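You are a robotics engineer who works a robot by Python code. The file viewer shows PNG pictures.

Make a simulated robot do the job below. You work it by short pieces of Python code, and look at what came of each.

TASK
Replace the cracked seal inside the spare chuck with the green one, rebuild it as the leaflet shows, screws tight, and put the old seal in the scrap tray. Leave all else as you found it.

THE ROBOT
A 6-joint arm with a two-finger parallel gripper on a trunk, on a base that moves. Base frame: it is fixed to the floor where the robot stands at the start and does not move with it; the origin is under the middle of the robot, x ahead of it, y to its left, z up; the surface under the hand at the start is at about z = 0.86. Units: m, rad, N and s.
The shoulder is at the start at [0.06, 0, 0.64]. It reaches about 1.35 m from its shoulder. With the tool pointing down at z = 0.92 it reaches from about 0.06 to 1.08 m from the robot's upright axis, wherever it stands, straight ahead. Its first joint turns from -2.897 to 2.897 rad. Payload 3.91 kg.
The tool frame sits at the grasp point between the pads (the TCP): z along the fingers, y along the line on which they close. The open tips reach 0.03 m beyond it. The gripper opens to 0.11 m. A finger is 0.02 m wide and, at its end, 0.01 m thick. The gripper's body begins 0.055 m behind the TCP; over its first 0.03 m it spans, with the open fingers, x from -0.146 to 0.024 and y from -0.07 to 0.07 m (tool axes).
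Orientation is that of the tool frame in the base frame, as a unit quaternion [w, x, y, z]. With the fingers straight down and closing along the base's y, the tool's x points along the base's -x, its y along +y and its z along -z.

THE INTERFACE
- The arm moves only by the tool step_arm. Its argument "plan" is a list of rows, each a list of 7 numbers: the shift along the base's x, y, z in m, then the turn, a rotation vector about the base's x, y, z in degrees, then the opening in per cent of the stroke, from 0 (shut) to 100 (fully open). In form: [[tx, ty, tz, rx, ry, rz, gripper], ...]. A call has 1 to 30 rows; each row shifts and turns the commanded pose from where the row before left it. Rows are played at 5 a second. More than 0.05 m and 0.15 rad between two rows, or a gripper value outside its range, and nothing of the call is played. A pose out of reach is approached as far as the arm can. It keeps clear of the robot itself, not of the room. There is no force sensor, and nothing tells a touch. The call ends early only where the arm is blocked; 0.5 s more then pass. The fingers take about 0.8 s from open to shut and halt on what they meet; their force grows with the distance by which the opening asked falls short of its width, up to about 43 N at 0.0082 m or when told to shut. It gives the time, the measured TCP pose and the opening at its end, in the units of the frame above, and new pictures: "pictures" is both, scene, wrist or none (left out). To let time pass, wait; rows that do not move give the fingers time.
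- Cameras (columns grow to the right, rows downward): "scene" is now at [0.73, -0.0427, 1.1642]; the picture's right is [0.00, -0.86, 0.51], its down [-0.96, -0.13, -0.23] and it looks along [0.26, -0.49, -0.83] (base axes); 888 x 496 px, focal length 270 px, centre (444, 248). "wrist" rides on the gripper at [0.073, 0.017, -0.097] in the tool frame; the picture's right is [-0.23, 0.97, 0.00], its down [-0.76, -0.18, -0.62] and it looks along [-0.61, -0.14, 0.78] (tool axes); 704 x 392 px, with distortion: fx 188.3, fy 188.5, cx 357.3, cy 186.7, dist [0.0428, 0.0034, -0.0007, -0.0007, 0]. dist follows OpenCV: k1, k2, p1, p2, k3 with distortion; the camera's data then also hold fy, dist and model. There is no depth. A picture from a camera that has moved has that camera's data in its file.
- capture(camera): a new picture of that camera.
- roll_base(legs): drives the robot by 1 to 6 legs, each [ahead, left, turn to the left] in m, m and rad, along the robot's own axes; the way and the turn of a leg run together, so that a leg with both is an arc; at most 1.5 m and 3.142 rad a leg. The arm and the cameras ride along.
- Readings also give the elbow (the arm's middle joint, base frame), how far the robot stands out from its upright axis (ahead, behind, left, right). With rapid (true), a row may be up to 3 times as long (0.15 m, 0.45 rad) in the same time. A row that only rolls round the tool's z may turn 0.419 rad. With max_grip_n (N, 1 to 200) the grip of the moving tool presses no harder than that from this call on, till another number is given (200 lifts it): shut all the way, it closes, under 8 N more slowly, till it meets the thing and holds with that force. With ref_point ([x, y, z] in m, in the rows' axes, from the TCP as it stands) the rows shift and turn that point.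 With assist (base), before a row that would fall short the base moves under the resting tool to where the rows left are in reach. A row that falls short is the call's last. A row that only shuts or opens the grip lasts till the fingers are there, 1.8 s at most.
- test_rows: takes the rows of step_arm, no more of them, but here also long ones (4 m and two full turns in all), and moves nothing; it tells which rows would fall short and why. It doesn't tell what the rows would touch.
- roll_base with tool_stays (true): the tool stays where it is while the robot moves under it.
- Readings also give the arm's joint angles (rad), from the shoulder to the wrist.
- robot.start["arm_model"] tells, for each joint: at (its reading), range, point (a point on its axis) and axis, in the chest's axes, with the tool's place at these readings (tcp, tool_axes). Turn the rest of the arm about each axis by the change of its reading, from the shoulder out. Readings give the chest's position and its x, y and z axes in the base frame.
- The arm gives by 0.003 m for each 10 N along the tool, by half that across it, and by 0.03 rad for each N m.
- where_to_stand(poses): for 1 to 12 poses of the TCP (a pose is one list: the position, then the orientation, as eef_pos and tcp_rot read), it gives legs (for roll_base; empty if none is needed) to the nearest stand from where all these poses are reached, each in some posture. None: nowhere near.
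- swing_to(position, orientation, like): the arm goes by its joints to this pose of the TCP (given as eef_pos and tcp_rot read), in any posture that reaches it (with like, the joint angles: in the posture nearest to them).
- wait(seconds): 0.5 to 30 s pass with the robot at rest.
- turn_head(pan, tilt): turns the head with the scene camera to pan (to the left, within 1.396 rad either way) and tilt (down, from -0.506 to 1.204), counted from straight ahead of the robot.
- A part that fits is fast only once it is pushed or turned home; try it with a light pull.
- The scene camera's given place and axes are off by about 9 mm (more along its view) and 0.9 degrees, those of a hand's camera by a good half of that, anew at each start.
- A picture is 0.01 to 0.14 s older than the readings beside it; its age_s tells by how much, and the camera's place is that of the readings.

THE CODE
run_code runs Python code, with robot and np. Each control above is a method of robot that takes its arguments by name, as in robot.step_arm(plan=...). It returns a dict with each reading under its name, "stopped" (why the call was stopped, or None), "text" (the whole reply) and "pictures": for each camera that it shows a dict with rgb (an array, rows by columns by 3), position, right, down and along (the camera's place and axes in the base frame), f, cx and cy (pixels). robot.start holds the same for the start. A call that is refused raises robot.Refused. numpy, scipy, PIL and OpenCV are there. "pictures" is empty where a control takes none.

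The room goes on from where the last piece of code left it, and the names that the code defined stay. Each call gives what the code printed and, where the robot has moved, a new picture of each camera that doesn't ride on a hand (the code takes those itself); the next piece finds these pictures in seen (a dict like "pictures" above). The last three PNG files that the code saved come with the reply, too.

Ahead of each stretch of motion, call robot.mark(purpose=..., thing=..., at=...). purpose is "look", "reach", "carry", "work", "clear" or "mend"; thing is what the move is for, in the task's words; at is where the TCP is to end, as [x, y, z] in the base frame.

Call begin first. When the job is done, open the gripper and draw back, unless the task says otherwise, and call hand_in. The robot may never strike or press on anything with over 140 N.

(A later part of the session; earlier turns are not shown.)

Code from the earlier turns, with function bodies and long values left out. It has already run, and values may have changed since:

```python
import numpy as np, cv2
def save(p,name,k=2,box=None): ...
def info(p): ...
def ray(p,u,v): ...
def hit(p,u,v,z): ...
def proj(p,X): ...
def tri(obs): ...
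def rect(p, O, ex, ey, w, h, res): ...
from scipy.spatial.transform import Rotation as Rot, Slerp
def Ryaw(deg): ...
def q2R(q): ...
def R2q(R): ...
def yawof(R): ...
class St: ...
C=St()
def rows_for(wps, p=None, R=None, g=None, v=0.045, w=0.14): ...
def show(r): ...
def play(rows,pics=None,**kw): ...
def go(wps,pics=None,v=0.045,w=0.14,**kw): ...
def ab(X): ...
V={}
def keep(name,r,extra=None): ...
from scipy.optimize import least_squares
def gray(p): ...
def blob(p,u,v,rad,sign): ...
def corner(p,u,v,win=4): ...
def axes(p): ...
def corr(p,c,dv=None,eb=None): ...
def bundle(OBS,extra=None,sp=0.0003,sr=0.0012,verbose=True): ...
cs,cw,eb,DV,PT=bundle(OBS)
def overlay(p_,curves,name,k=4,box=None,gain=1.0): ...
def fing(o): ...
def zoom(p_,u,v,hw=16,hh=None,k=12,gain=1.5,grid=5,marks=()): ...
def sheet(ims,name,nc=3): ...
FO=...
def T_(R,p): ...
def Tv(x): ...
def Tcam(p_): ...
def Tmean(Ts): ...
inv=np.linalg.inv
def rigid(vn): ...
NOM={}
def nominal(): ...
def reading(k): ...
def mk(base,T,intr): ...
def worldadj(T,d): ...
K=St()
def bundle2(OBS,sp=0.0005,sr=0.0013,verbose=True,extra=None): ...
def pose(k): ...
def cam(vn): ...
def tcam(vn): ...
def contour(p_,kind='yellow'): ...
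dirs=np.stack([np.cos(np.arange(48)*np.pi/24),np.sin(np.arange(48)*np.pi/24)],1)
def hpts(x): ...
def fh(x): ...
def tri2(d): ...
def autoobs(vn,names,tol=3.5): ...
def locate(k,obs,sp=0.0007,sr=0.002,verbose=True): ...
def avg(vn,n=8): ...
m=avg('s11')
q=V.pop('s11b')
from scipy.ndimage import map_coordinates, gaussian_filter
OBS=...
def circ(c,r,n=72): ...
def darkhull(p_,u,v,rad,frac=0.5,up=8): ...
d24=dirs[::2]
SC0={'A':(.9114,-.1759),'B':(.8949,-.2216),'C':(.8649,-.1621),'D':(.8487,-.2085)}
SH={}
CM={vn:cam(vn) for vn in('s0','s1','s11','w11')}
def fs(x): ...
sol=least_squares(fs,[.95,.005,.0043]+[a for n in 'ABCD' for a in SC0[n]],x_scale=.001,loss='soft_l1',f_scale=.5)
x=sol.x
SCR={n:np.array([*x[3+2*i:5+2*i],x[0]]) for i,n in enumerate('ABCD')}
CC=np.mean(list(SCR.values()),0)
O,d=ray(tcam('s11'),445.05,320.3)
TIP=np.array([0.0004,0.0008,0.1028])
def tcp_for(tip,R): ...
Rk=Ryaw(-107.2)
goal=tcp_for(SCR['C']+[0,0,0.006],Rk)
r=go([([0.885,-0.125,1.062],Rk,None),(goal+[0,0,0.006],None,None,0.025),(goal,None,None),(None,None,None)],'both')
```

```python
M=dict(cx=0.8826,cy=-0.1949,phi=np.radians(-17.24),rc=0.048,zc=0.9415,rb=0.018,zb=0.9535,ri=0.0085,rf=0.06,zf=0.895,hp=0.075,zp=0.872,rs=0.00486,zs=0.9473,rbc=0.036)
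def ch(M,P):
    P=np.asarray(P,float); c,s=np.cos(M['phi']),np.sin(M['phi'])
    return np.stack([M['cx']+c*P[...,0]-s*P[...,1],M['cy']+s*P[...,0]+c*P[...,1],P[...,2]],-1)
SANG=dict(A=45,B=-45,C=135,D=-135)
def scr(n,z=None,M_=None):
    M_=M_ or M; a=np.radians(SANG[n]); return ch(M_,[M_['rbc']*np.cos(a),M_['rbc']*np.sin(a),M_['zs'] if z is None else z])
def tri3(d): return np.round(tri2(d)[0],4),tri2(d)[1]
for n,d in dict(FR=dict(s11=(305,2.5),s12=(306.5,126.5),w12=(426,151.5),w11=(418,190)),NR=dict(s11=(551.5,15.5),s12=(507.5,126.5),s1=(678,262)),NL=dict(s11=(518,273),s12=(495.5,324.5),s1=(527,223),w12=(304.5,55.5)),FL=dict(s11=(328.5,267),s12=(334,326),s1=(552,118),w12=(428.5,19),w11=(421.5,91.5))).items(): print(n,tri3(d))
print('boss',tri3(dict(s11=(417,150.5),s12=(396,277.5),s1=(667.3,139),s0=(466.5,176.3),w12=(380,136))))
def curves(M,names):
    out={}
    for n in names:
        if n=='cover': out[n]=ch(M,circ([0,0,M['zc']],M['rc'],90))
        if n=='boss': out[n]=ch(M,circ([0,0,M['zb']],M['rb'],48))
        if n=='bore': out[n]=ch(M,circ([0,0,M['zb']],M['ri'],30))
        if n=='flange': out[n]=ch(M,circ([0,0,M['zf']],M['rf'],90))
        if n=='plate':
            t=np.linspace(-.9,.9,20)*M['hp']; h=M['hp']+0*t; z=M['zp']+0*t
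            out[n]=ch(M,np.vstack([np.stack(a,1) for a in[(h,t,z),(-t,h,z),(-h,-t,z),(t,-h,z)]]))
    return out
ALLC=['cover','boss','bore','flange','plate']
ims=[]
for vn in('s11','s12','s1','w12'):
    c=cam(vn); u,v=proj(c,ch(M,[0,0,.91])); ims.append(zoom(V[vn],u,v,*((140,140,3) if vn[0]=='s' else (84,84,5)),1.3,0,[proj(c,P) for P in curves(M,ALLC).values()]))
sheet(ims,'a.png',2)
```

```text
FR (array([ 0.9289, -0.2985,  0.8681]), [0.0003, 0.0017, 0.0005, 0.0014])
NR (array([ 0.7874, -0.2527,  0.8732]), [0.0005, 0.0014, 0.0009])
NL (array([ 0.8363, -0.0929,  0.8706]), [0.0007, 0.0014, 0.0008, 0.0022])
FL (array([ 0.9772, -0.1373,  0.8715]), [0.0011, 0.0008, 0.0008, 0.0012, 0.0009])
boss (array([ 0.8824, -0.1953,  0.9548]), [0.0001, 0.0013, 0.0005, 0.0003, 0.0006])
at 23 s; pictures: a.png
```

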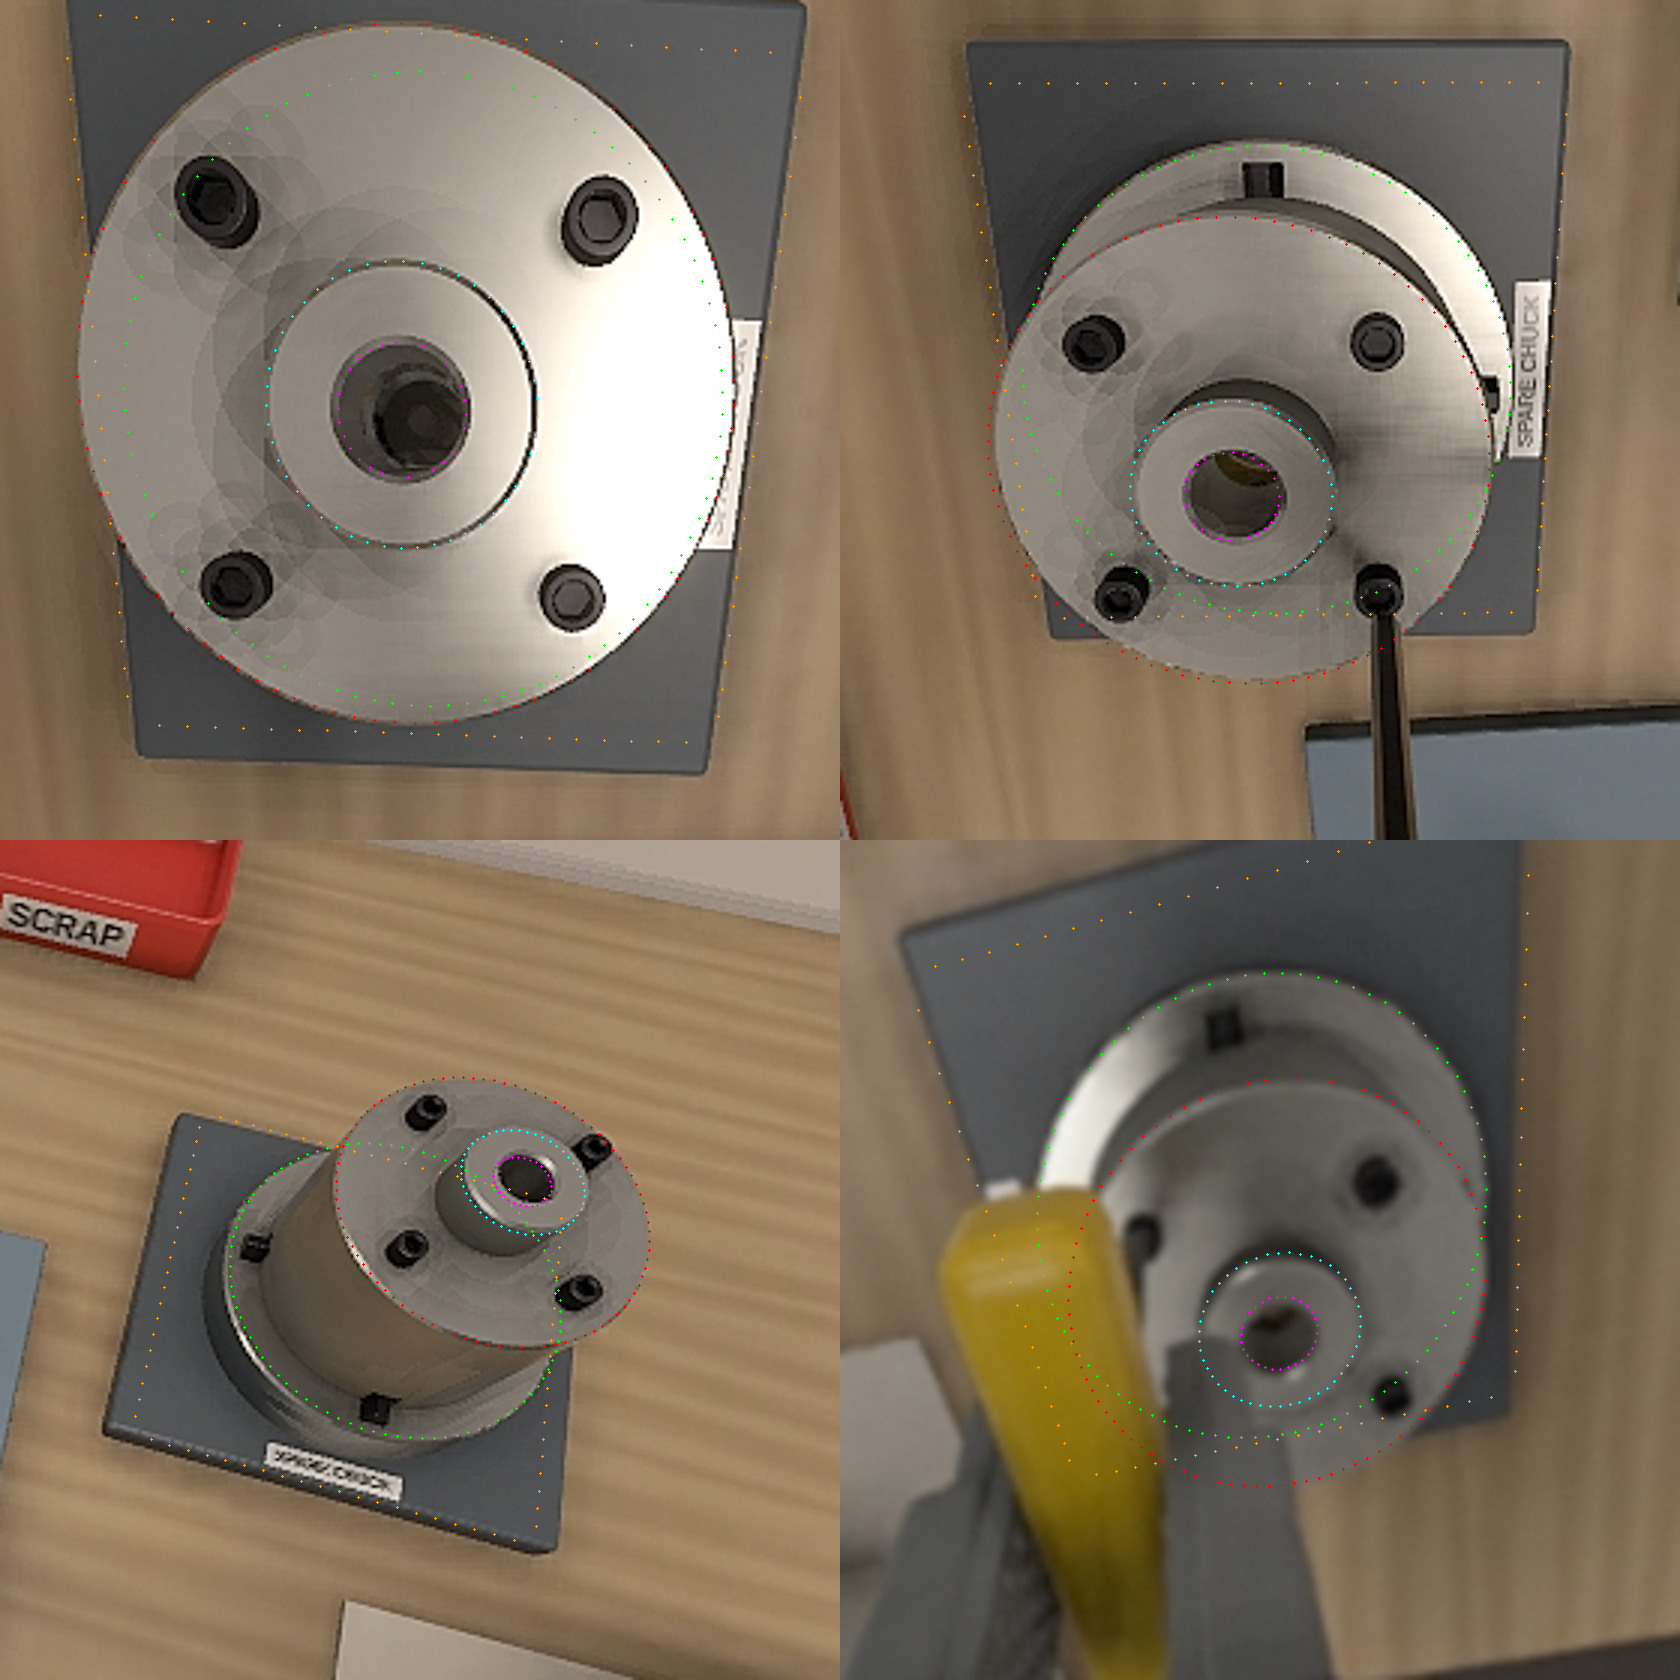

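```python
M.update(ha=0.075,hb=0.085,zp=0.871,zb=0.9545,ri=0.009); M.pop('hp')
def curves(M,names):
    out={}
    for n in names:
        if n=='cover': out[n]=ch(M,circ([0,0,M['zc']],M['rc'],90))
        elif n=='boss': out[n]=ch(M,circ([0,0,M['zb']],M['rb'],48))
        elif n=='bore': out[n]=ch(M,circ([0,0,M['zb']],M['ri'],30))
        elif n=='flange': out[n]=ch(M,circ([0,0,M['zf']],M['rf'],90))
        elif n[:5]=='plate':
            t=np.linspace(-.93,.93,24); a,b=M['ha']+0*t,M['hb']+0*t; z=M['zp']+0*t
            out[n]=ch(M,np.stack([(a,t*b,z),(-t*a,b,z),(-a,-t*b,z),(t*a,-b,z)][int(n[5])],1))
        else: out[n]=CUR[n](M)
    return out
CUR={}
PL=['plate0','plate1','plate2','plate3']
def boxpts(lo,hi): return np.array([[x,y,z] for x in(lo[0],hi[0]) for y in(lo[1],hi[1]) for z in(lo[2],hi[2])])
HELD={'key':[boxpts((-.04,-.009,-.008),(.04,.009,.013)),boxpts((-.003,-.003,0),(.004,.004,.104))],None:[]}
def gmask(vn):
    c=tcam(vn); o=V[vn]['open']/2; m=np.zeros(c['rgb'].shape[:2],np.uint8)
    bs=[boxpts((-.0105,s*o,-.02),(.0105,s*(o+.011),.031)) for s in(1,-1)]+[boxpts((-.0105,s*o,-.025 if vn[0]=='s' else -.055),(.0105,s*(o+.019),.011)) for s in(1,-1)]+HELD[V[vn].get('held')]
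    for b in bs: cv2.fillConvexPoly(m,cv2.convexHull(np.clip(proj(c,b),-3000,3000).round().astype(np.int32)),1)
    if vn[0]=='w': cv2.fillPoly(m,[np.array([[0,392],[110,315],[115,300],[170,240],[505,186],[565,245],[560,258],[704,392]])],1)
    return cv2.dilate(m,np.ones((7,7)))
def cyls(state):
    out=[((M['cx'],M['cy']),M['rf'],M['zf'])]
    if 'cover' in state: out+=[((M['cx'],M['cy']),M['rc'],M['zc']),((M['cx'],M['cy']),M['rb'],M['zb'])]
    else: out+=[(scr(n)[:2],0.0062,M.get('zpost',0.935)) for n in 'ABCD']
    for n in 'ABCD':
        if n in state: out.append((scr(n)[:2],0.005,M['zs']+0.006))
    if 'springs' in state: out.append(((M['cx'],M['cy']),0.029,0.937))
    if 'ring' in state: out.append(((M['cx'],M['cy']),0.029,0.92))
    return out
def visible(c,P,state):
    o=np.array(c['position']); ok=np.ones(len(P),bool)
    for cen,r_,zt in cyls(state):
        lo=P[:,2]<zt-0.0015
        t=np.clip((zt-P[:,2])/(o[2]-P[:,2]),0,1); Q=P+(o-P)*t[:,None]; a=P[:,:2]-cen; d=Q[:,:2]-P[:,:2]
        s=np.clip(-(a*d).sum(1)/((d*d).sum(1)+1e-12),0,1); ok&=~(lo&(np.linalg.norm(a+d*s[:,None],axis=1)<r_+0.002))
    return ok
def edges(vn,c,names,R=3.0,thr=5,Mx=None):
    img=V[vn]['rgb'].astype(np.float32); sg=0.8 if vn[0]=='s' else 0.5
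    img=cv2.GaussianBlur(img,(0,0),sg); H,W_=img.shape[:2]; gm=gmask(vn) if rigid(vn) else np.zeros((H,W_)); out=[]
    ts=np.arange(-R-.5,R+.51,0.25)
    for n,P in curves(Mx or M,names).items():
        zc=(P-c['position'])@c['along']
        if zc.min()<0.02: continue
        uv=proj(c,P); t=np.gradient(uv,axis=0); t/=np.linalg.norm(t,axis=1)[:,None]; nn=np.stack([t[:,1],-t[:,0]],1)
        ok=(uv[:,0]>5)&(uv[:,0]<W_-6)&(uv[:,1]>5)&(uv[:,1]<H-6)&visible(c,P,V[vn].get('state',()))
        D=P-c['position']; ok&=(zc/np.linalg.norm(D,axis=1))>0.4
        I=np.where(ok)[0]; I=I[gm[uv[I,1].astype(int),uv[I,0].astype(int)]==0]
        if len(I)==0: continue
        S=uv[I,None,None]+nn[I,None,None]*ts[None,:,None,None]+t[I,None,None]*np.array([-1.5,-.5,.5,1.5])[None,None,:,None]
        pr=np.stack([map_coordinates(img[...,k],[S[...,1],S[...,0]],order=1,mode='nearest').mean(2) for k in range(3)],-1)
        g=np.linalg.norm(pr[:,4:]-pr[:,:-4],axis=2); tt=ts[2:-2]; j=np.argmax(g*np.exp(-(tt/(R*1.3))**2),1)
        for a,i in enumerate(I):
            k=j[a]
            while 0<k<len(tt)-1 and max(g[a,k-1],g[a,k+1])>g[a,k]: k+=1 if g[a,k+1]>g[a,k-1] else -1
            if k in(0,len(tt)-1) or g[a,k]<thr: continue
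            y0,y1,y2=g[a,k-1:k+2]; off=tt[k]+0.125*(y0-y2)/(y0-2*y1+y2-1e-9)
            out.append((n,i,*(uv[i]+nn[i]*off),*nn[i]))
    res={}
    for n in names:
        e=[o[1:] for o in out if o[0]==n]
        if e: e=np.array(e); res[n]=(e[:,0].astype(int),e[:,1:3],e[:,3:5])
    return res
def eres(c,E,cv): 
    return np.concatenate([((proj(c,cv[n][i])-uv)*nn).sum(1) for n,(i,uv,nn) in E.items()]+[np.zeros(0)])
def names_for(vn):
    st=V[vn].get('state',()); return PL+['flange']+(['cover','boss','bore'] if 'cover' in st else [])+list(V[vn].get('extra',[]))
def locate(k,sp=0.001,sr=0.002,verbose=True,Rs=(5,2.5,1.8),se=0.7):
    RD=reading(k); vs=[c+k for c in 'sw' if c+k in V]; d=np.zeros(6); oo={vn:[o for o in OBS if o[1]==vn] for vn in vs}
    for R in Rs:
        T=worldadj(RD,d); E={vn:edges(vn,mk(V[vn],T@K.T[vn[0]],K.intr[vn[0]]),names_for(vn),R if vn[0]=='s' else max(1.8,R*.6)) if 'state' in V[vn] else {} for vn in vs}
        cv=curves(M,names_for(vs[0]))
        def f(d):
            T=worldadj(RD,d); out=[d/([sp]*3+[sr]*3)]
            for vn in vs:
                c=mk(V[vn],T@K.T[vn[0]],K.intr[vn[0]]); out.append(eres(c,E[vn],cv)/se)
                if oo[vn]:
                    a=np.array([o[2:5] for o in oo[vn]]); out.append(((proj(c,np.array([PT[o[0]] for o in oo[vn]]))-a[:,:2])/a[:,2:]).ravel())
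            return np.concatenate(out)
        sol=least_squares(f,d,loss='cauchy' if R<4 else 'soft_l1',f_scale=1,x_scale=.001); d=sol.x
    K.pose[k]=worldadj(RD,d); q=V[vs[0]]
    if verbose: print('pose',k,np.round(K.pose[k][:3,3],4),'vs read',np.round(d*1000,1),'vs cmd',np.round((K.pose[k][:3,3]-q['cp'])*1000,1),np.round(Rot.from_matrix(K.pose[k][:3,:3]@q['cR'].T).as_rotvec()*1000,1),'med %.2f n %d'%(np.median(np.abs(sol.fun))*se,len(sol.fun)-6))
    return K.pose[k]
def bundle3(views,free,sp=0.0007,sr=0.002,se=1.0,R=2.5,fixcal=False):
    cnt={}
    for o in OBS: cnt[o[0]]=cnt.get(o[0],0)+1
    OB=[o for o in OBS if cnt[o[0]]>1]; pts=sorted({o[0] for o in OB}); vs=sorted({o[1] for o in OB}|set(views)); kk=lambda vn: vn[1:] if rigid(vn) else vn
    E={vn:edges(vn,cam(vn),names_for(vn),R) for vn in views}; allnames=sorted({n for e in E.values() for n in e})
    nominal()
    ks=sorted({kk(v) for v in vs}); RD={kk(v):reading(v[1:]) if rigid(v) else Tcam(V[v]) for v in vs}
    byv={vn:[o for o in OB if o[1]==vn] for vn in vs}
    idx={vn:np.array([pts.index(o[0]) for o in byv[vn]],int) for vn in vs}; uvs={vn:np.array([o[2:5] for o in byv[vn]]).reshape(-1,3) for vn in vs}
    fo={c:np.array([o[1:] for o in FO if o[0]==c]) for c in 'sw'}; N=36+len(free)
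    def un(x): return dict(s=x[:9],w=x[9:18]),dict(s=x[18:24],w=x[24:30]),x[30:33],x[33:36],dict(M,**dict(zip(free,x[36:N]))),x[N:N+6*len(ks)].reshape(-1,6),x[N+6*len(ks):].reshape(-1,3)
    pr=np.array([.008,.008,.008,.012,.012,.012,.6,.6,.002]); m0=np.array([M[n] for n in free])
    def getcam(vn,c,dn,eb,dv):
        cc=c[vn[0]]; T=worldadj(RD[kk(vn)],dv[ks.index(kk(vn))])
        if rigid(vn): T=T@NOM[vn[0]]@Tv(cc[:6])
        else:
            T=T@Tv(cc[:6])@Tv(dn[vn[0]])
            if V[vn].get('early'): T=Tv(np.array([eb[0],eb[1],0,0,0,eb[2]]))@T
        return mk(V[vn],T,cc[6:])
    def f(x):
        c,dn,eb,fg,Mx,dv,X=un(x); out=[]; cv=curves(Mx,allnames)
        for vn in vs:
            cm=getcam(vn,c,dn,eb,dv)
            if len(idx[vn]): out.append(((proj(cm,X[idx[vn]])-uvs[vn][:,:2])/uvs[vn][:,2:]).ravel())
            if vn in E: out.append(eres(cm,E[vn],cv)/se)
        for (n,vn),h in SH.items():
            if vn in vs and vn[0]=='s':
                cn=scr(n,None,Mx); P=np.vstack([circ(cn,Mx['rs'],36),circ([*cn[:2],Mx['zc']],Mx['rs'],36)])
                out.append(((proj(getcam(vn,c,dn,eb,dv),P)@d24.T).max(0)-h)/0.7)
        for s in 'sw':
            F=fo[s]; P=np.stack([F[:,2]*(0.0095+fg[0]),F[:,1]*(F[:,0]/2+fg[1]),0*F[:,0]+0.03+fg[2]],1)
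            out.append(((proj(mk(V[s+'8'],NOM[s]@Tv(c[s][:6]),c[s][6:]),P)-F[:,3:])/0.6).ravel())
        out+=[c['s']/pr,c['w']/pr,dn['s']/([.0004]*3+[.001]*3),dn['w']/([.0004]*3+[.001]*3),eb/.002,fg/.001,(dv/([sp]*3+[sr]*3)).ravel(),(x[36:N]-m0)/0.01]
        return np.concatenate(out)
    def vec(T): return np.concatenate([T[:3,3],Rot.from_matrix(T[:3,:3]).as_rotvec()])
    dv0=[np.concatenate([K.pose[k][:3,3]-RD[k][:3,3],Rot.from_matrix(K.pose[k][:3,:3]@RD[k][:3,:3].T).as_rotvec()]) if k in K.pose else np.zeros(6) for k in ks]
    x0=np.concatenate([vec(inv(NOM['s'])@K.T['s']),K.intr['s'],vec(inv(NOM['w'])@K.T['w']),K.intr['w'],np.zeros(18),m0,np.ravel(dv0),np.ravel([PT[n] for n in pts])])
    sol=least_squares(f,x0,loss='soft_l1',f_scale=1.0,x_scale='jac',max_nfev=15)
    c,dn,eb,fg,Mx,dv,X=un(sol.x); sd=np.sqrt(np.diag(np.linalg.inv(sol.jac.T@sol.jac)))
    K.T={s:NOM[s]@Tv(c[s][:6]) for s in 'sw'}; K.intr={s:c[s][6:] for s in 'sw'}
    K.pose.update({k:worldadj(RD[k],d_) for k,d_ in zip(ks,dv) if k not in V}); K.cams={vn:getcam(vn,c,dn,eb,dv) for vn in vs if not rigid(vn)}
    PT.update(zip(pts,X)); M.update(Mx); m=[1000]*6+[1,1,1000]
    print('cost',round(sol.cost,1),'n',len(sol.fun)-len(x0)); print('cs',np.round(c['s']*m,2),'+-',np.round(sd[:9]*m,2)); print('cw',np.round(c['w']*m,2)); print('eb',np.round(eb*1000,2),'fing',np.round(fg*1000,2),'Ts',np.round(K.T['s'][:3,3],4),'Tw',np.round(K.T['w'][:3,3],4))
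    print({n:round(float(M[n]),5) for n in M}); print({k:np.round(d_*1000,1).tolist() for k,d_ in zip(ks,dv)})
    cv=curves(M,allnames); print({vn:(len(eres(cam(vn),E[vn],cv)),round(float(np.median(np.abs(eres(cam(vn),E[vn],cv)))),2)) for vn in E if E[vn]})
FULL=('cover','A','B','C','D')
for vn in('s0','s1','s11','w11','s12','w12'): V[vn]['state']=FULL
for vn in('s10','w10','s11','w11','s12','w12'): V[vn]['held']='key'
OBS+=autoobs('s12',['h2','h3','h4','r2'])+autoobs('w12',['h4'])
for n,u,v in[('A',358,311),('B',348.5,227.5),('D',443,227)]: SH[n,'s12']=(darkhull(V['s12'],u,v,13.5)@d24.T).max(0)
locate('12')
import time; t0=time.time()
for it in range(2): bundle3(['s0','s1','s11','w11','s12','w12'],list(M))
print(time.time()-t0)
```

```text
pose 12 [ 0.8642 -0.1616  1.0573] vs read [ 0.2  0.4  1.2 -1.  -4.3 -0.9] vs cmd [-0.8  1.5  1.2] [0.4 1.9 2.5] med 0.42 n 438
cost 281.2 n 1895
cs [-2.66 -4.11 -8.2  -5.63  8.78 10.95 -1.   -0.92 -0.7 ] +- [0.2  0.35 0.82 1.34 1.2  1.49 0.31 0.43 1.29]
cw [ 5.46  4.05  2.95 -3.02  8.5   0.79 -0.53 -0.87  0.66]
eb [-0.3   0.05  0.35] fing [-0.04  0.73 -0.26] Ts [-0.0852  0.0027 -0.0312] Tw [ 0.0665  0.0211 -0.098 ]
{'cx': 0.88256, 'cy': -0.19509, 'phi': -0.30187, 'rc': 0.04793, 'zc': 0.94104, 'rb': 0.01765, 'zb': 0.95445, 'ri': 0.00891, 'rf': 0.06048, 'zf': 0.89241, 'zp': 0.8696, 'rs': 0.00479, 'zs': 0.94696, 'rbc': 0.03609, 'ha': 0.07476, 'hb': 0.08509}
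{'10': [-0.2, -0.2, 0.2, -0.2, 0.0, -1.1], '11': [-0.1, 0.0, 0.6, -0.5, 0.2, 0.6], '12': [0.7, 0.1, 0.4, -0.8, -1.2, -0.5], '6': [-0.1, 0.7, 0.1, 0.4, 1.5, -0.2], '7': [-0.1, 0.0, -0.5, -0.2, 0.8, 1.3], '8': [0.2, -0.3, 0.0, 0.2, -0.4, -0.8], '9': [-0.2, -0.3, -0.3, -0.3, 0.2, 0.2], 's0': [0.1, 0.0, -0.6, -0.2, 0.5, 0.5], 's1': [-0.2, -0.2, -0.2, 0.6, -0.0, -0.3], 's5': [0.1, -0.0, 0.1, 0.3, -0.3, -0.0], 'w0': [0.1, 0.2, 0.1, 0.4, -0.2, 0.4]}
{'s0': (280, 0.34), 's1': (268, 0.49), 's11': (235, 0.41), 'w11': (94, 0.46), 's12': (263, 0.34), 'w12': (184, 0.35)}
cost 277.5 n 1923
cs [-2.7  -4.23 -8.31 -5.77  8.5  11.28 -1.23 -0.99 -0.55] +- [0.2  0.35 0.82 1.34 1.22 1.49 0.32 0.43 1.27]
cw [ 5.45  4.04  2.91 -2.86  8.73  0.62 -0.44 -0.9   0.69]
eb [-0.33 -0.05  0.45] fing [-0.02  0.76 -0.25] Ts [-0.0854  0.0027 -0.0312] Tw [ 0.0665  0.0211 -0.098 ]
{'cx': 0.88246, 'cy': -0.19511, 'phi': -0.30213, 'rc': 0.04794, 'zc': 0.94094, 'rb': 0.01755, 'zb': 0.95437, 'ri': 0.00891, 'rf': 0.06065, 'zf': 0.89089, 'zp': 0.8695, 'rs': 0.00479, 'zs': 0.94687, 'rbc': 0.03611, 'ha': 0.07464, 'hb': 0.08511}
{'10': [-0.2, -0.1, 0.2, -0.3, 0.2, -1.1], '11': [-0.1, 0.0, 0.5, -0.5, 0.7, 0.6], '12': [0.6, 0.1, 0.3, -0.6, -1.0, -0.5], '6': [-0.1, 0.7, 0.2, 0.6, 1.4, -0.1], '7': [-0.0, 0.0, -0.4, -0.1, 0.7, 1.1], '8': [0.2, -0.3, 0.1, 0.1, -0.3, -1.0], '9': [-0.2, -0.2, -0.3, -0.4, 0.3, 0.2], 's0': [0.1, -0.0, -0.7, -0.0, 0.7, 0.7], 's1': [-0.2, -0.2, -0.2, 0.9, 0.0, -0.3], 's5': [0.0, -0.0, 0.1, 0.2, -0.3, -0.0], 'w0': [0.1, 0.2, 0.1, 0.6, -0.3, 0.5]}
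{'s0': (286, 0.35), 's1': (278, 0.52), 's11': (244, 0.45), 'w11': (95, 0.38), 's12': (266, 0.39), 'w12': (183, 0.36)}
27.674001455307007
at 23 s; pictures: none, as the robot has not moved
```

```python
bundle3(['s0','s1','s11','w11','s12','w12'],list(M))
O,d=ray(tcam('s11'),445.05,320.3); print([np.round(O+d*(z-O[2])/d[2],4) for z in (.102,.103)]); print(inv(pose('10'))@np.append(PT['key'][:2],[.875,1]))
def tipw(k,t=None): return (pose(k)@np.append(TIP if t is None else t,1))[:3]
print('tip-screw',np.round((tipw('12')-scr('C'))*1000,2))
def hexa(c,af,yawdeg):
    a=np.radians(yawdeg+30+60*np.arange(7)); P=np.array(c)+af/np.sqrt(3)*np.stack([np.cos(a),np.sin(a),0*a],1)
    return np.vstack([np.linspace(P[i],P[i+1],4,endpoint=False) for i in range(6)])
c=cam('s12'); c2=cam('w12')
sheet([zoom(V['s12'],444,314,20,20,18,2.2,5,[proj(c,circ(scr('C'),.0048,36)),proj(c,hexa(tipw('12'),.005,-107))]),zoom(V['w12'],351,118,15,15,24,2.2,5,[proj(c2,circ(scr('C'),.0048,36)),proj(c2,hexa(tipw('12'),.005,-107))]),
 zoom(V['s11'],473,214,20,20,18,2.2,5,[proj(cam('s11'),circ(scr('C'),.0048,36)),proj(cam('s11'),hexa(scr('C'),.0058,-107.3))]),zoom(V['s11'],483,88,20,20,18,2.2,5,[proj(cam('s11'),circ(scr('D'),.0048,36)),proj(cam('s11'),hexa(scr('D'),.0058,-107.3))])],'a.png',2)
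```

```text
cost 270.5 n 1926
cs [-2.68 -4.25 -8.28 -5.86  8.35 11.26 -1.2  -1.   -0.56] +- [0.2  0.35 0.82 1.34 1.21 1.49 0.32 0.43 1.27]
cw [ 5.43  4.06  2.92 -2.69  8.89  0.73 -0.43 -0.89  0.72]
eb [-0.3  -0.05  0.42] fing [-0.02  0.77 -0.23] Ts [-0.0854  0.0027 -0.0312] Tw [ 0.0665  0.021  -0.098 ]
{'cx': 0.88249, 'cy': -0.19511, 'phi': -0.30215, 'rc': 0.04795, 'zc': 0.94092, 'rb': 0.01744, 'zb': 0.95436, 'ri': 0.00892, 'rf': 0.06067, 'zf': 0.89067, 'zp': 0.86949, 'rs': 0.00479, 'zs': 0.94682, 'rbc': 0.03612, 'ha': 0.07463, 'hb': 0.08511}
{'10': [-0.2, -0.1, 0.2, -0.3, 0.1, -1.1], '11': [-0.2, 0.1, 0.5, -0.5, 0.4, 0.6], '12': [0.6, 0.1, 0.3, -0.6, -1.0, -0.5], '6': [-0.1, 0.7, 0.2, 0.6, 1.4, -0.1], '7': [-0.0, 0.0, -0.4, -0.2, 0.7, 1.2], '8': [0.2, -0.3, 0.1, 0.1, -0.3, -1.0], '9': [-0.2, -0.2, -0.3, -0.4, 0.2, 0.2], 's0': [0.1, -0.0, -0.7, -0.0, 0.7, 0.7], 's1': [-0.2, -0.2, -0.1, 0.8, 0.0, -0.4], 's5': [0.0, -0.0, 0.1, 0.2, -0.2, -0.0], 'w0': [0.1, 0.2, 0.1, 0.6, -0.3, 0.5]}
{'s0': (287, 0.34), 's1': (280, 0.51), 's11': (244, 0.39), 'w11': (95, 0.34), 's12': (266, 0.37), 'w12': (183, 0.38)}
[array([-1.00e-04,  8.00e-04,  1.02e-01]), array([0.0006, 0.0008, 0.103 ])]
[7.48824149e-04 2.79854931e-04 9.82518783e-02 1.00000000e+00]
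tip-screw [-0.71  1.53  6.74]
at 23 s; pictures: a.png
```

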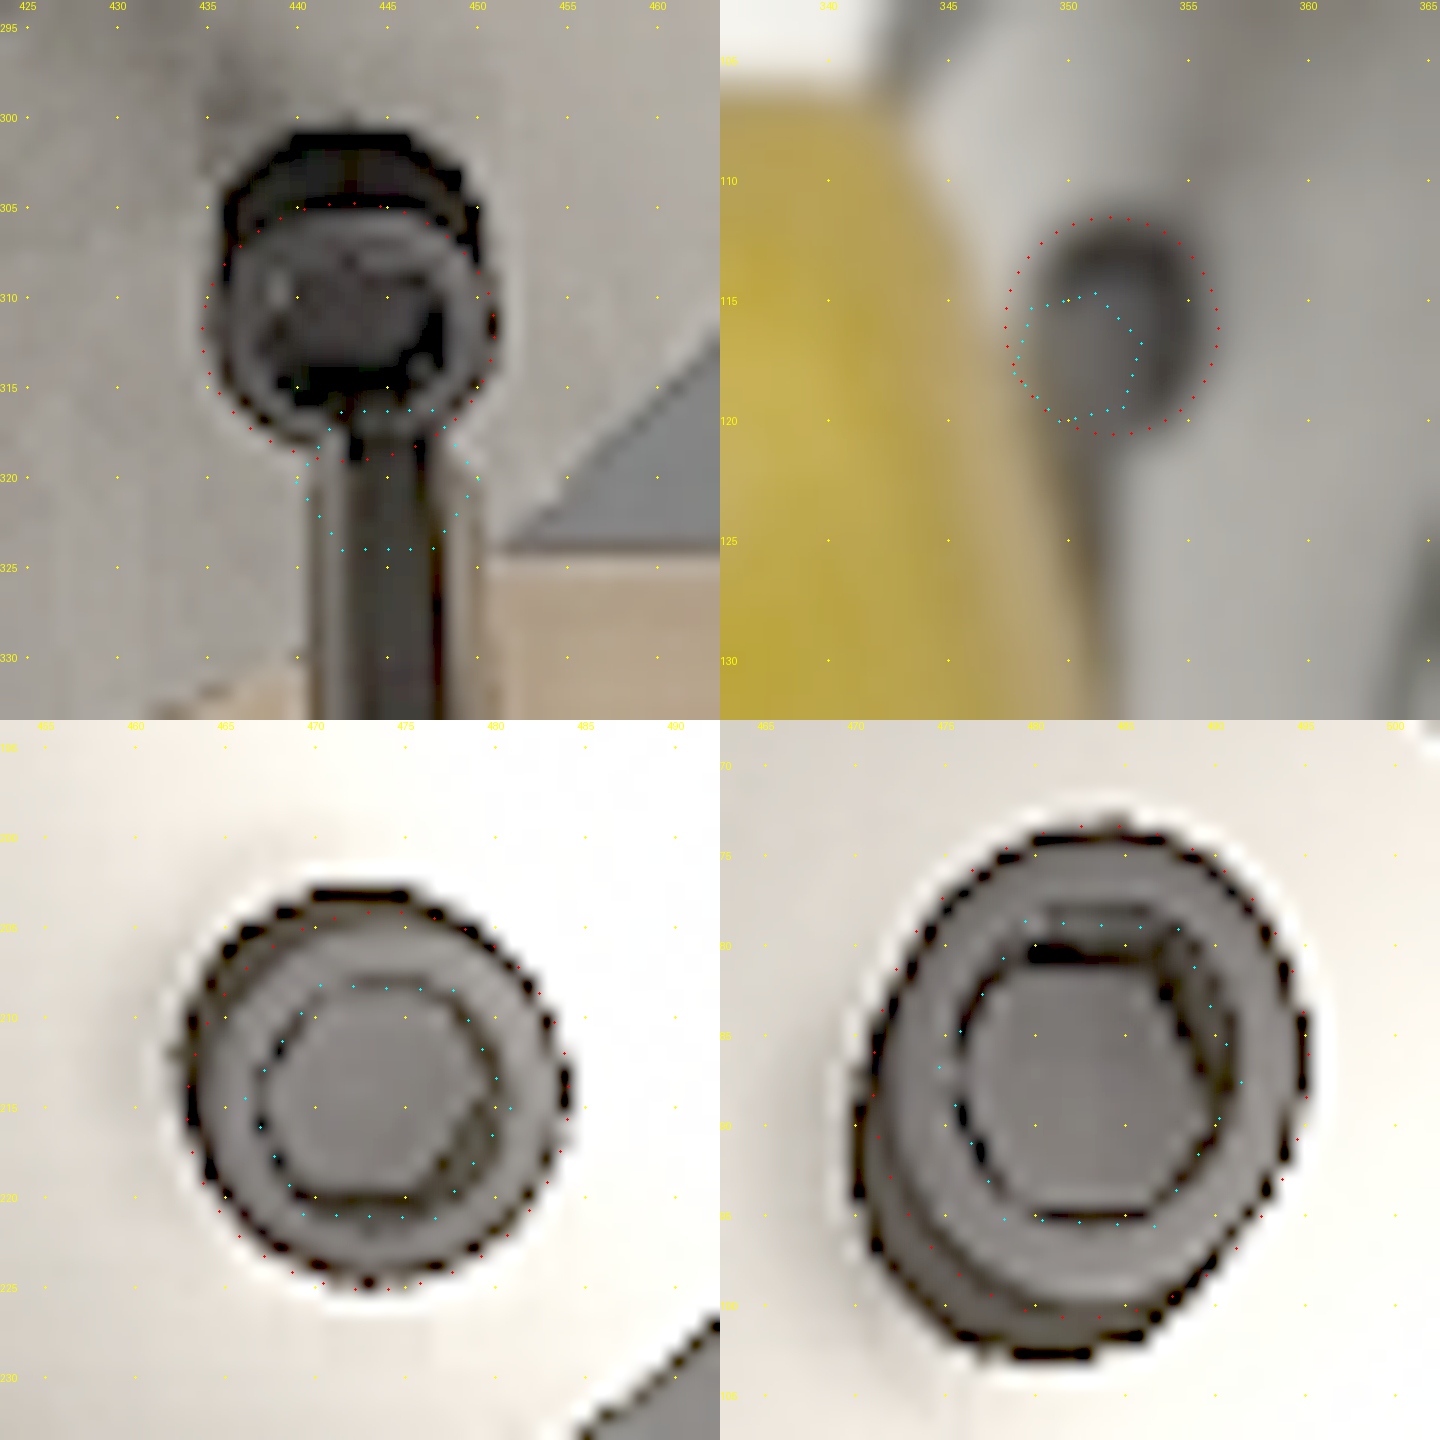

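```python
TIP=np.array([0.0006,0.0008,0.103]); N=[12]; STATE=[FULL]; HOLD=['key']
def step(wps,loc=True,**kw):
    N[0]+=1; k=str(N[0]); r=go(wps,'both',**kw); keep(k,r)
    for c in 'sw':
        V[c+k]['held']=HOLD[0]
        if STATE[0] is not None: V[c+k]['state']=STATE[0]
    if loc: locate(k)
    return k
def tipview(k,n,name='a.png',z=None):
    c=cam('s'+k); u,v=proj(c,scr(n,z)); y=yawof(pose(k)[:3,:3])
    print('tip-screw',np.round((tipw(k)-scr(n))*1000,2),'yaw %.2f'%y)
    sheet([zoom(V['s'+k],u,v,22,22,14,2.2,5),zoom(V['s'+k],u,v,22,22,14,2.2,5,[proj(c,circ(scr(n,z),.0048,36)),proj(c,hexa(tipw(k),.005,y))])],name)
e=tipw('12')-scr('C')
robot.mark(purpose='reach',thing='screw',at=(C.p-e).tolist())
k=step([(C.p-e+[0,0,0.0015],None,None),(None,None,None)]); tipview(k,'C')
```

```text
t 23.7 pos [0.8652, -0.1637, 1.0514] err [-0.4  1.1  0.4] yaw -106.99 zax [-5.6e-03  8.0e-04 -1.0e+00] open 0.0171 q [0.408, 0.298, 0.0, 1.234, -0.003, 1.609, 1.047] stopped None
pose 13 [ 0.8647 -0.1644  1.0517] vs read [-0.3 -0.8  0.3  1.4 -2.6  0. ] vs cmd [-0.9  0.4  0.6] [2.5 2.9 3.4] med 0.35 n 441
tip-screw [-0.41 -0.68  1.86] yaw -107.01
at 24 s; pictures: scene, a.png
```

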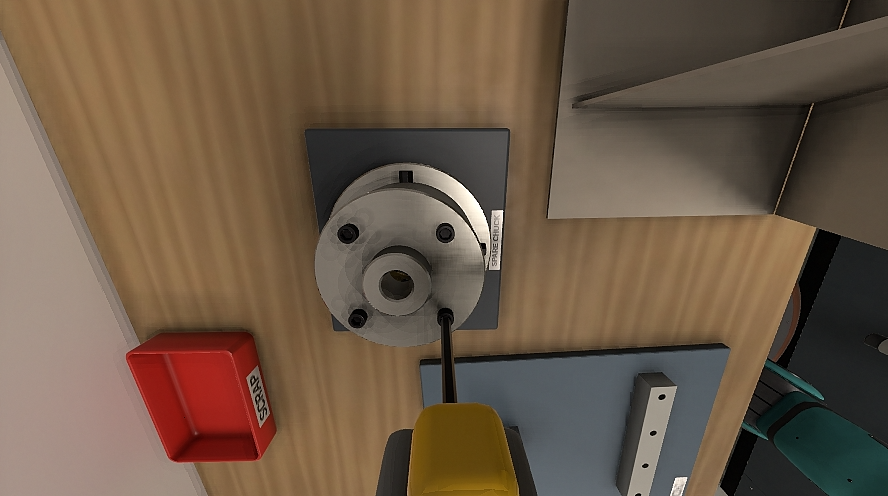

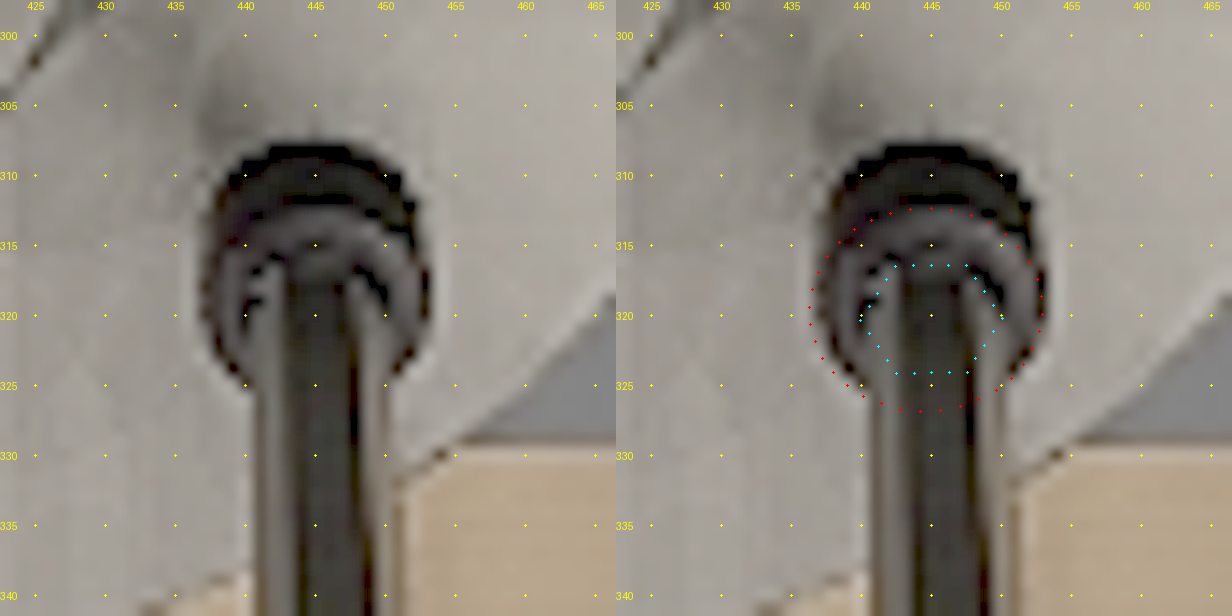

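```python
e=tipw(k)-scr('C')
robot.mark(purpose='work',thing='screw',at=(C.p+[0,0,-0.0065]).tolist())
k=step([(C.p+[-e[0]*.8,-e[1]*.8,-0.001],None,None),(C.p+[-e[0]*.8,-e[1]*.8,-0.0065],None,None,0.003),(None,None,None)]); tipview(k,'C')
```

```text
t 24.5 pos [0.8667, -0.1634, 1.0465] err [0.8 0.9 2. ] yaw -106.99 zax [-0.0084  0.0013 -1.    ] open 0.0171 q [0.407, 0.298, 0.0, 1.241, -0.007, 1.604, 1.049] stopped None
pose 14 [ 0.8655 -0.1637  1.0472] vs read [-0.8 -0.3  0.6 -0.3 -2.4 -0.1] vs cmd [-0.4  0.6  2.7] [1.7 7.1 3. ] med 0.36 n 427
tip-screw [ 0.01 -0.09 -2.57] yaw -107.03
at 25 s; pictures: scene, a.png
```

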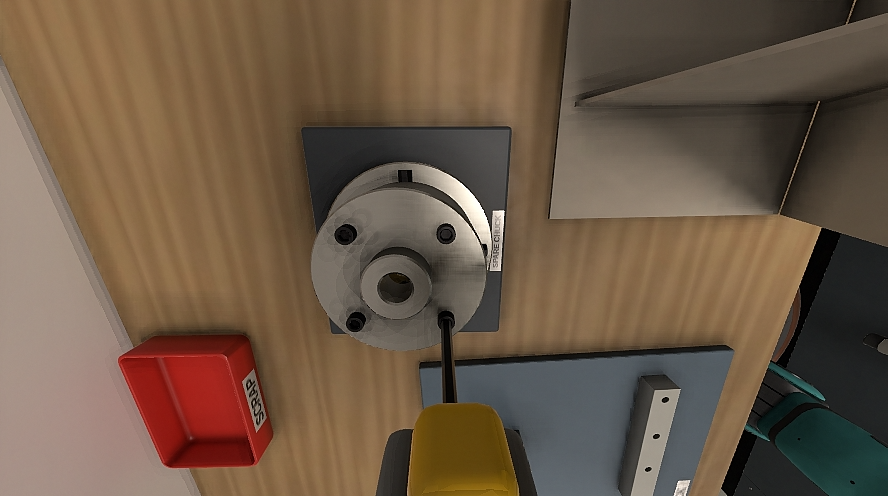

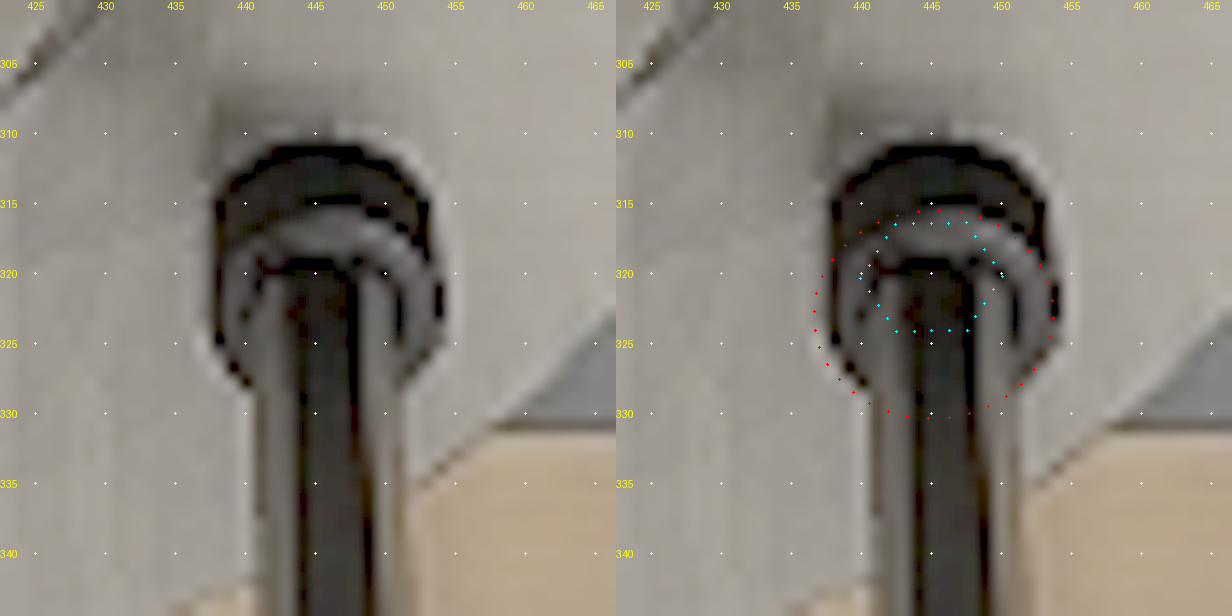

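```python
def Rz(deg): return Rot.from_euler('z',deg,degrees=True).as_matrix()
def turn_wps(deg,dz=0,stepdeg=8,p=None,R=None,tip=None):
    p=C.p if p is None else p; R=C.R if R is None else R; tip=TIP if tip is None else tip
    n=int(np.ceil(abs(deg)/stepdeg)); t=p+R@tip
    return [(t+[0,0,dz*(i+1)/n]-Rz(deg*(i+1)/n)@R@tip,Rz(deg*(i+1)/n)@R,None) for i in range(n)]
robot.mark(purpose='work',thing='screw',at=C.p.tolist())
k=step(turn_wps(32,0,6.5),w=0.15); tipview(k,'C')
```

```text
t 26.0 pos [0.8663, -0.1639, 1.0465] err [0.1 0.8 2. ] yaw -75.21 zax [-4.4e-03  9.0e-04 -1.0e+00] open 0.0171 q [0.408, 0.298, 0.0, 1.241, -0.002, 1.6, 0.49] stopped None
pose 15 [ 0.8648 -0.1641  1.0473] vs read [-0.7 -0.   1.   1.4 -3.5 -0.3] vs cmd [-1.5  0.6  2.8] [2.8 1.2 0.2] med 0.35 n 384
tip-screw [-0.42  0.05 -2.5 ] yaw -75.19
at 26 s; pictures: scene, a.png
```

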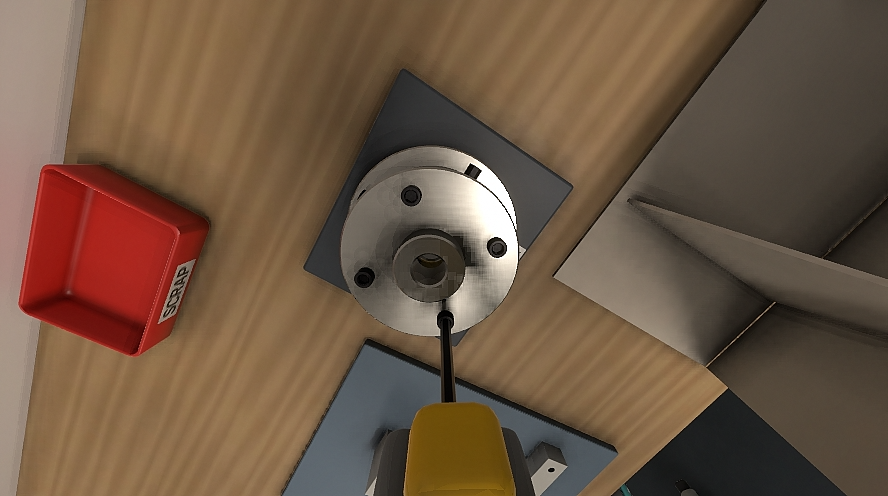

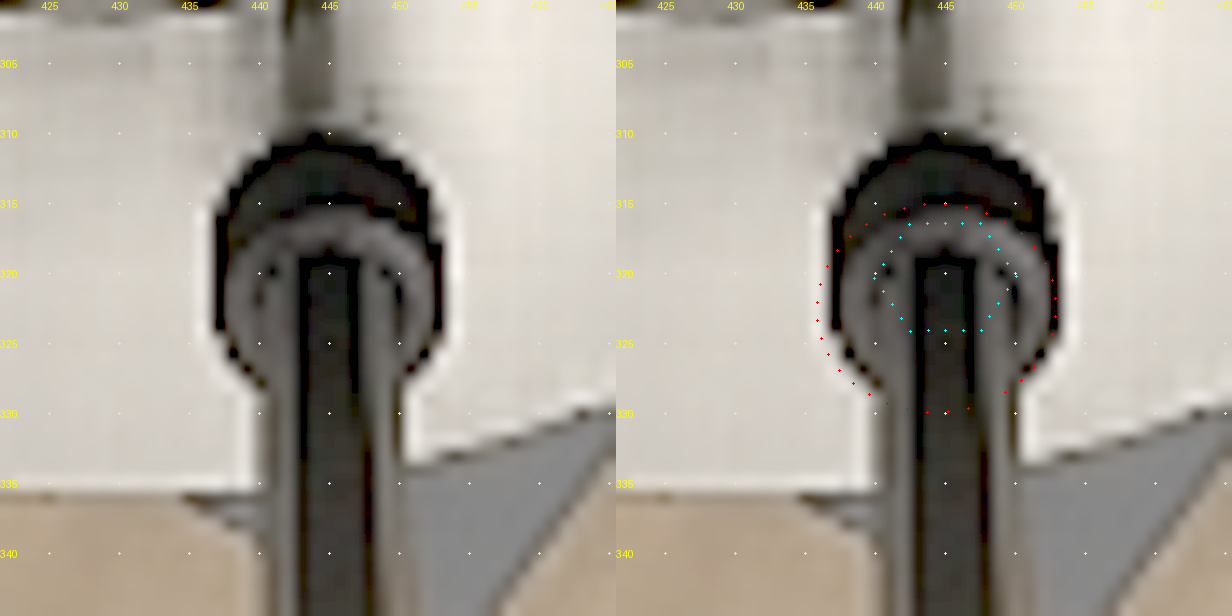

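```python
k=step(turn_wps(195,0.0008,18),w=0.4,rapid=True); tipview(k,'C')
```

```text
t 28.8 pos [0.8661, -0.1628, 1.0471] err [-1.2  0.2  1.8] yaw 119.74 zax [-0.0065 -0.0032 -1.    ] open 0.0171 q [0.403, 0.298, 0.0, 1.241, -0.007, 1.6, -2.906] stopped None
pose 16 [ 0.866  -0.1627  1.0475] vs read [-0.8  0.8 -0.  -4.9 -0.5  1.3] vs cmd [-1.2  0.3  2.2] [-9.2  5.1  0.4] med 0.56 n 385
tip-screw [-0.61 -1.45 -2.26] yaw 119.82
at 29 s; pictures: scene, a.png
```

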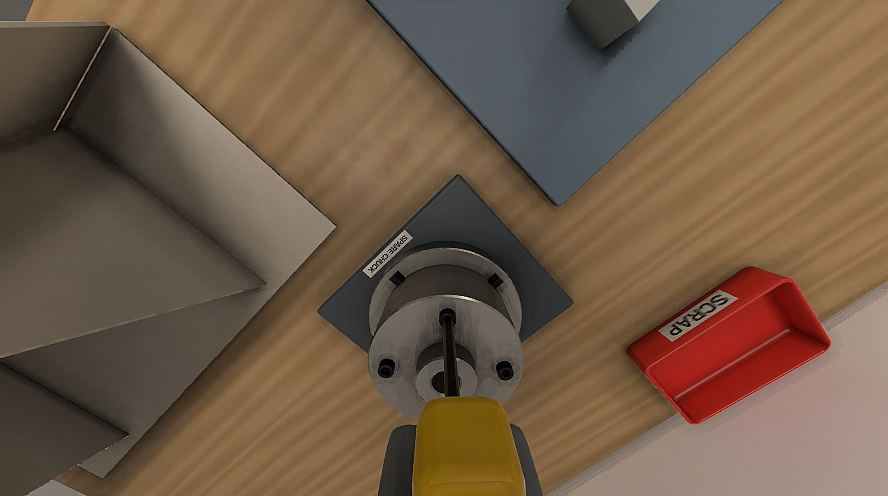

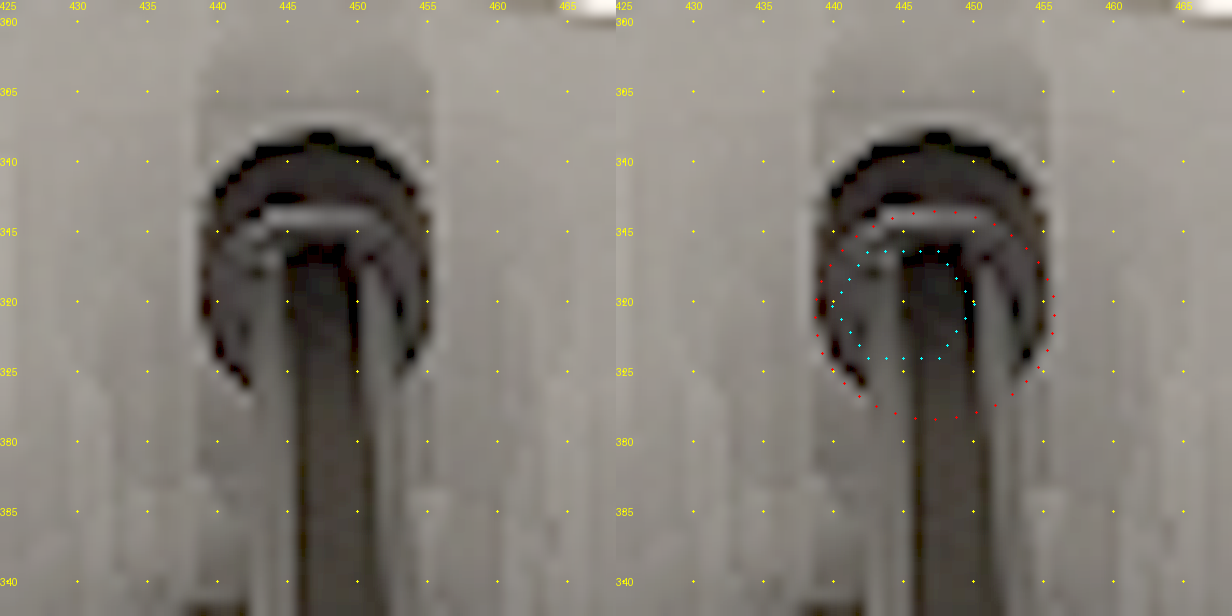

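```python
print(C.last['text'])
for k_ in('14','15','16'):
    T=inv(Tcam(V['w'+k_])@inv(NOM['w']))@Tcam(V['s'+k_]); print(k_,V['s'+k_]['head'],V['s'+k_]['age_s'],np.round((T[:3,3]-NOM['s'][:3,3])*1000,1),np.round(Rot.from_matrix(T[:3,:3]@NOM['s'][:3,:3].T).as_rotvec()*1000,1))
p_=robot.capture(camera='scene')['pictures']['scene']; print(info(p_)); print(np.round(V['s16']['position'],4))
sheet([zoom(q,455,440,90,55,4,1.6,10) for q in(V['s15'],V['s16'],p_)]+[zoom(V['w'+k_],340,150,90,55,4,1.6,10) for k_ in('15','16')],'a.png',2)
```

```text
clock: 28.8
eef_pos: [0.8661, -0.1628, 1.0471]
tcp_rot: [0.003, 0.865, -0.502, -0.002]
opening: 0.0171
joint angles: [0.403, 0.298, 0.0, 1.241, -0.007, 1.6, -2.906]
elbow: [0.4899, 0.2394, 1.193]
joints allow a turn about the tool's z of: [5.76, 0.0]
robot x, y, heading: [0.2857, 0.4241, -0.412]
stands out: [0.839, 0.305, 0.305, 0.386]
chest position: [0.3438, 0.396, 0.6404]
chest axes: [[0.916, -0.4011, -0.0036], [0.4011, 0.916, 0.0015], [0.0027, -0.0028, 1.0]]
head pan, tilt: [0.0, 0.3]
14 [0.0, 0.3] 0.034 [-0.5 -0.5 -0.7] [-0.9 -1.4 -0.2]
15 [0.0, 0.3] 0.047 [ 0.2  0.3 -1.4] [-0.4  1.2  0.5]
16 [0.0, 0.3] 0.039 [-0.5 -0.8  0.2] [-0.5 -1.5 -0.1]
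{'position': [0.8283, -0.0949, 1.0721], 'right': [0.8683, 0.496, -0.0085], 'down': [0.4761, -0.8284, 0.295], 'along': [0.1393, -0.2602, -0.9554], 'f': 270.1, 'cx': 444.0, 'cy': 248.0, 'age_s': 0.039}
[ 0.8283 -0.0949  1.0721]
at 29 s; pictures: a.png
```

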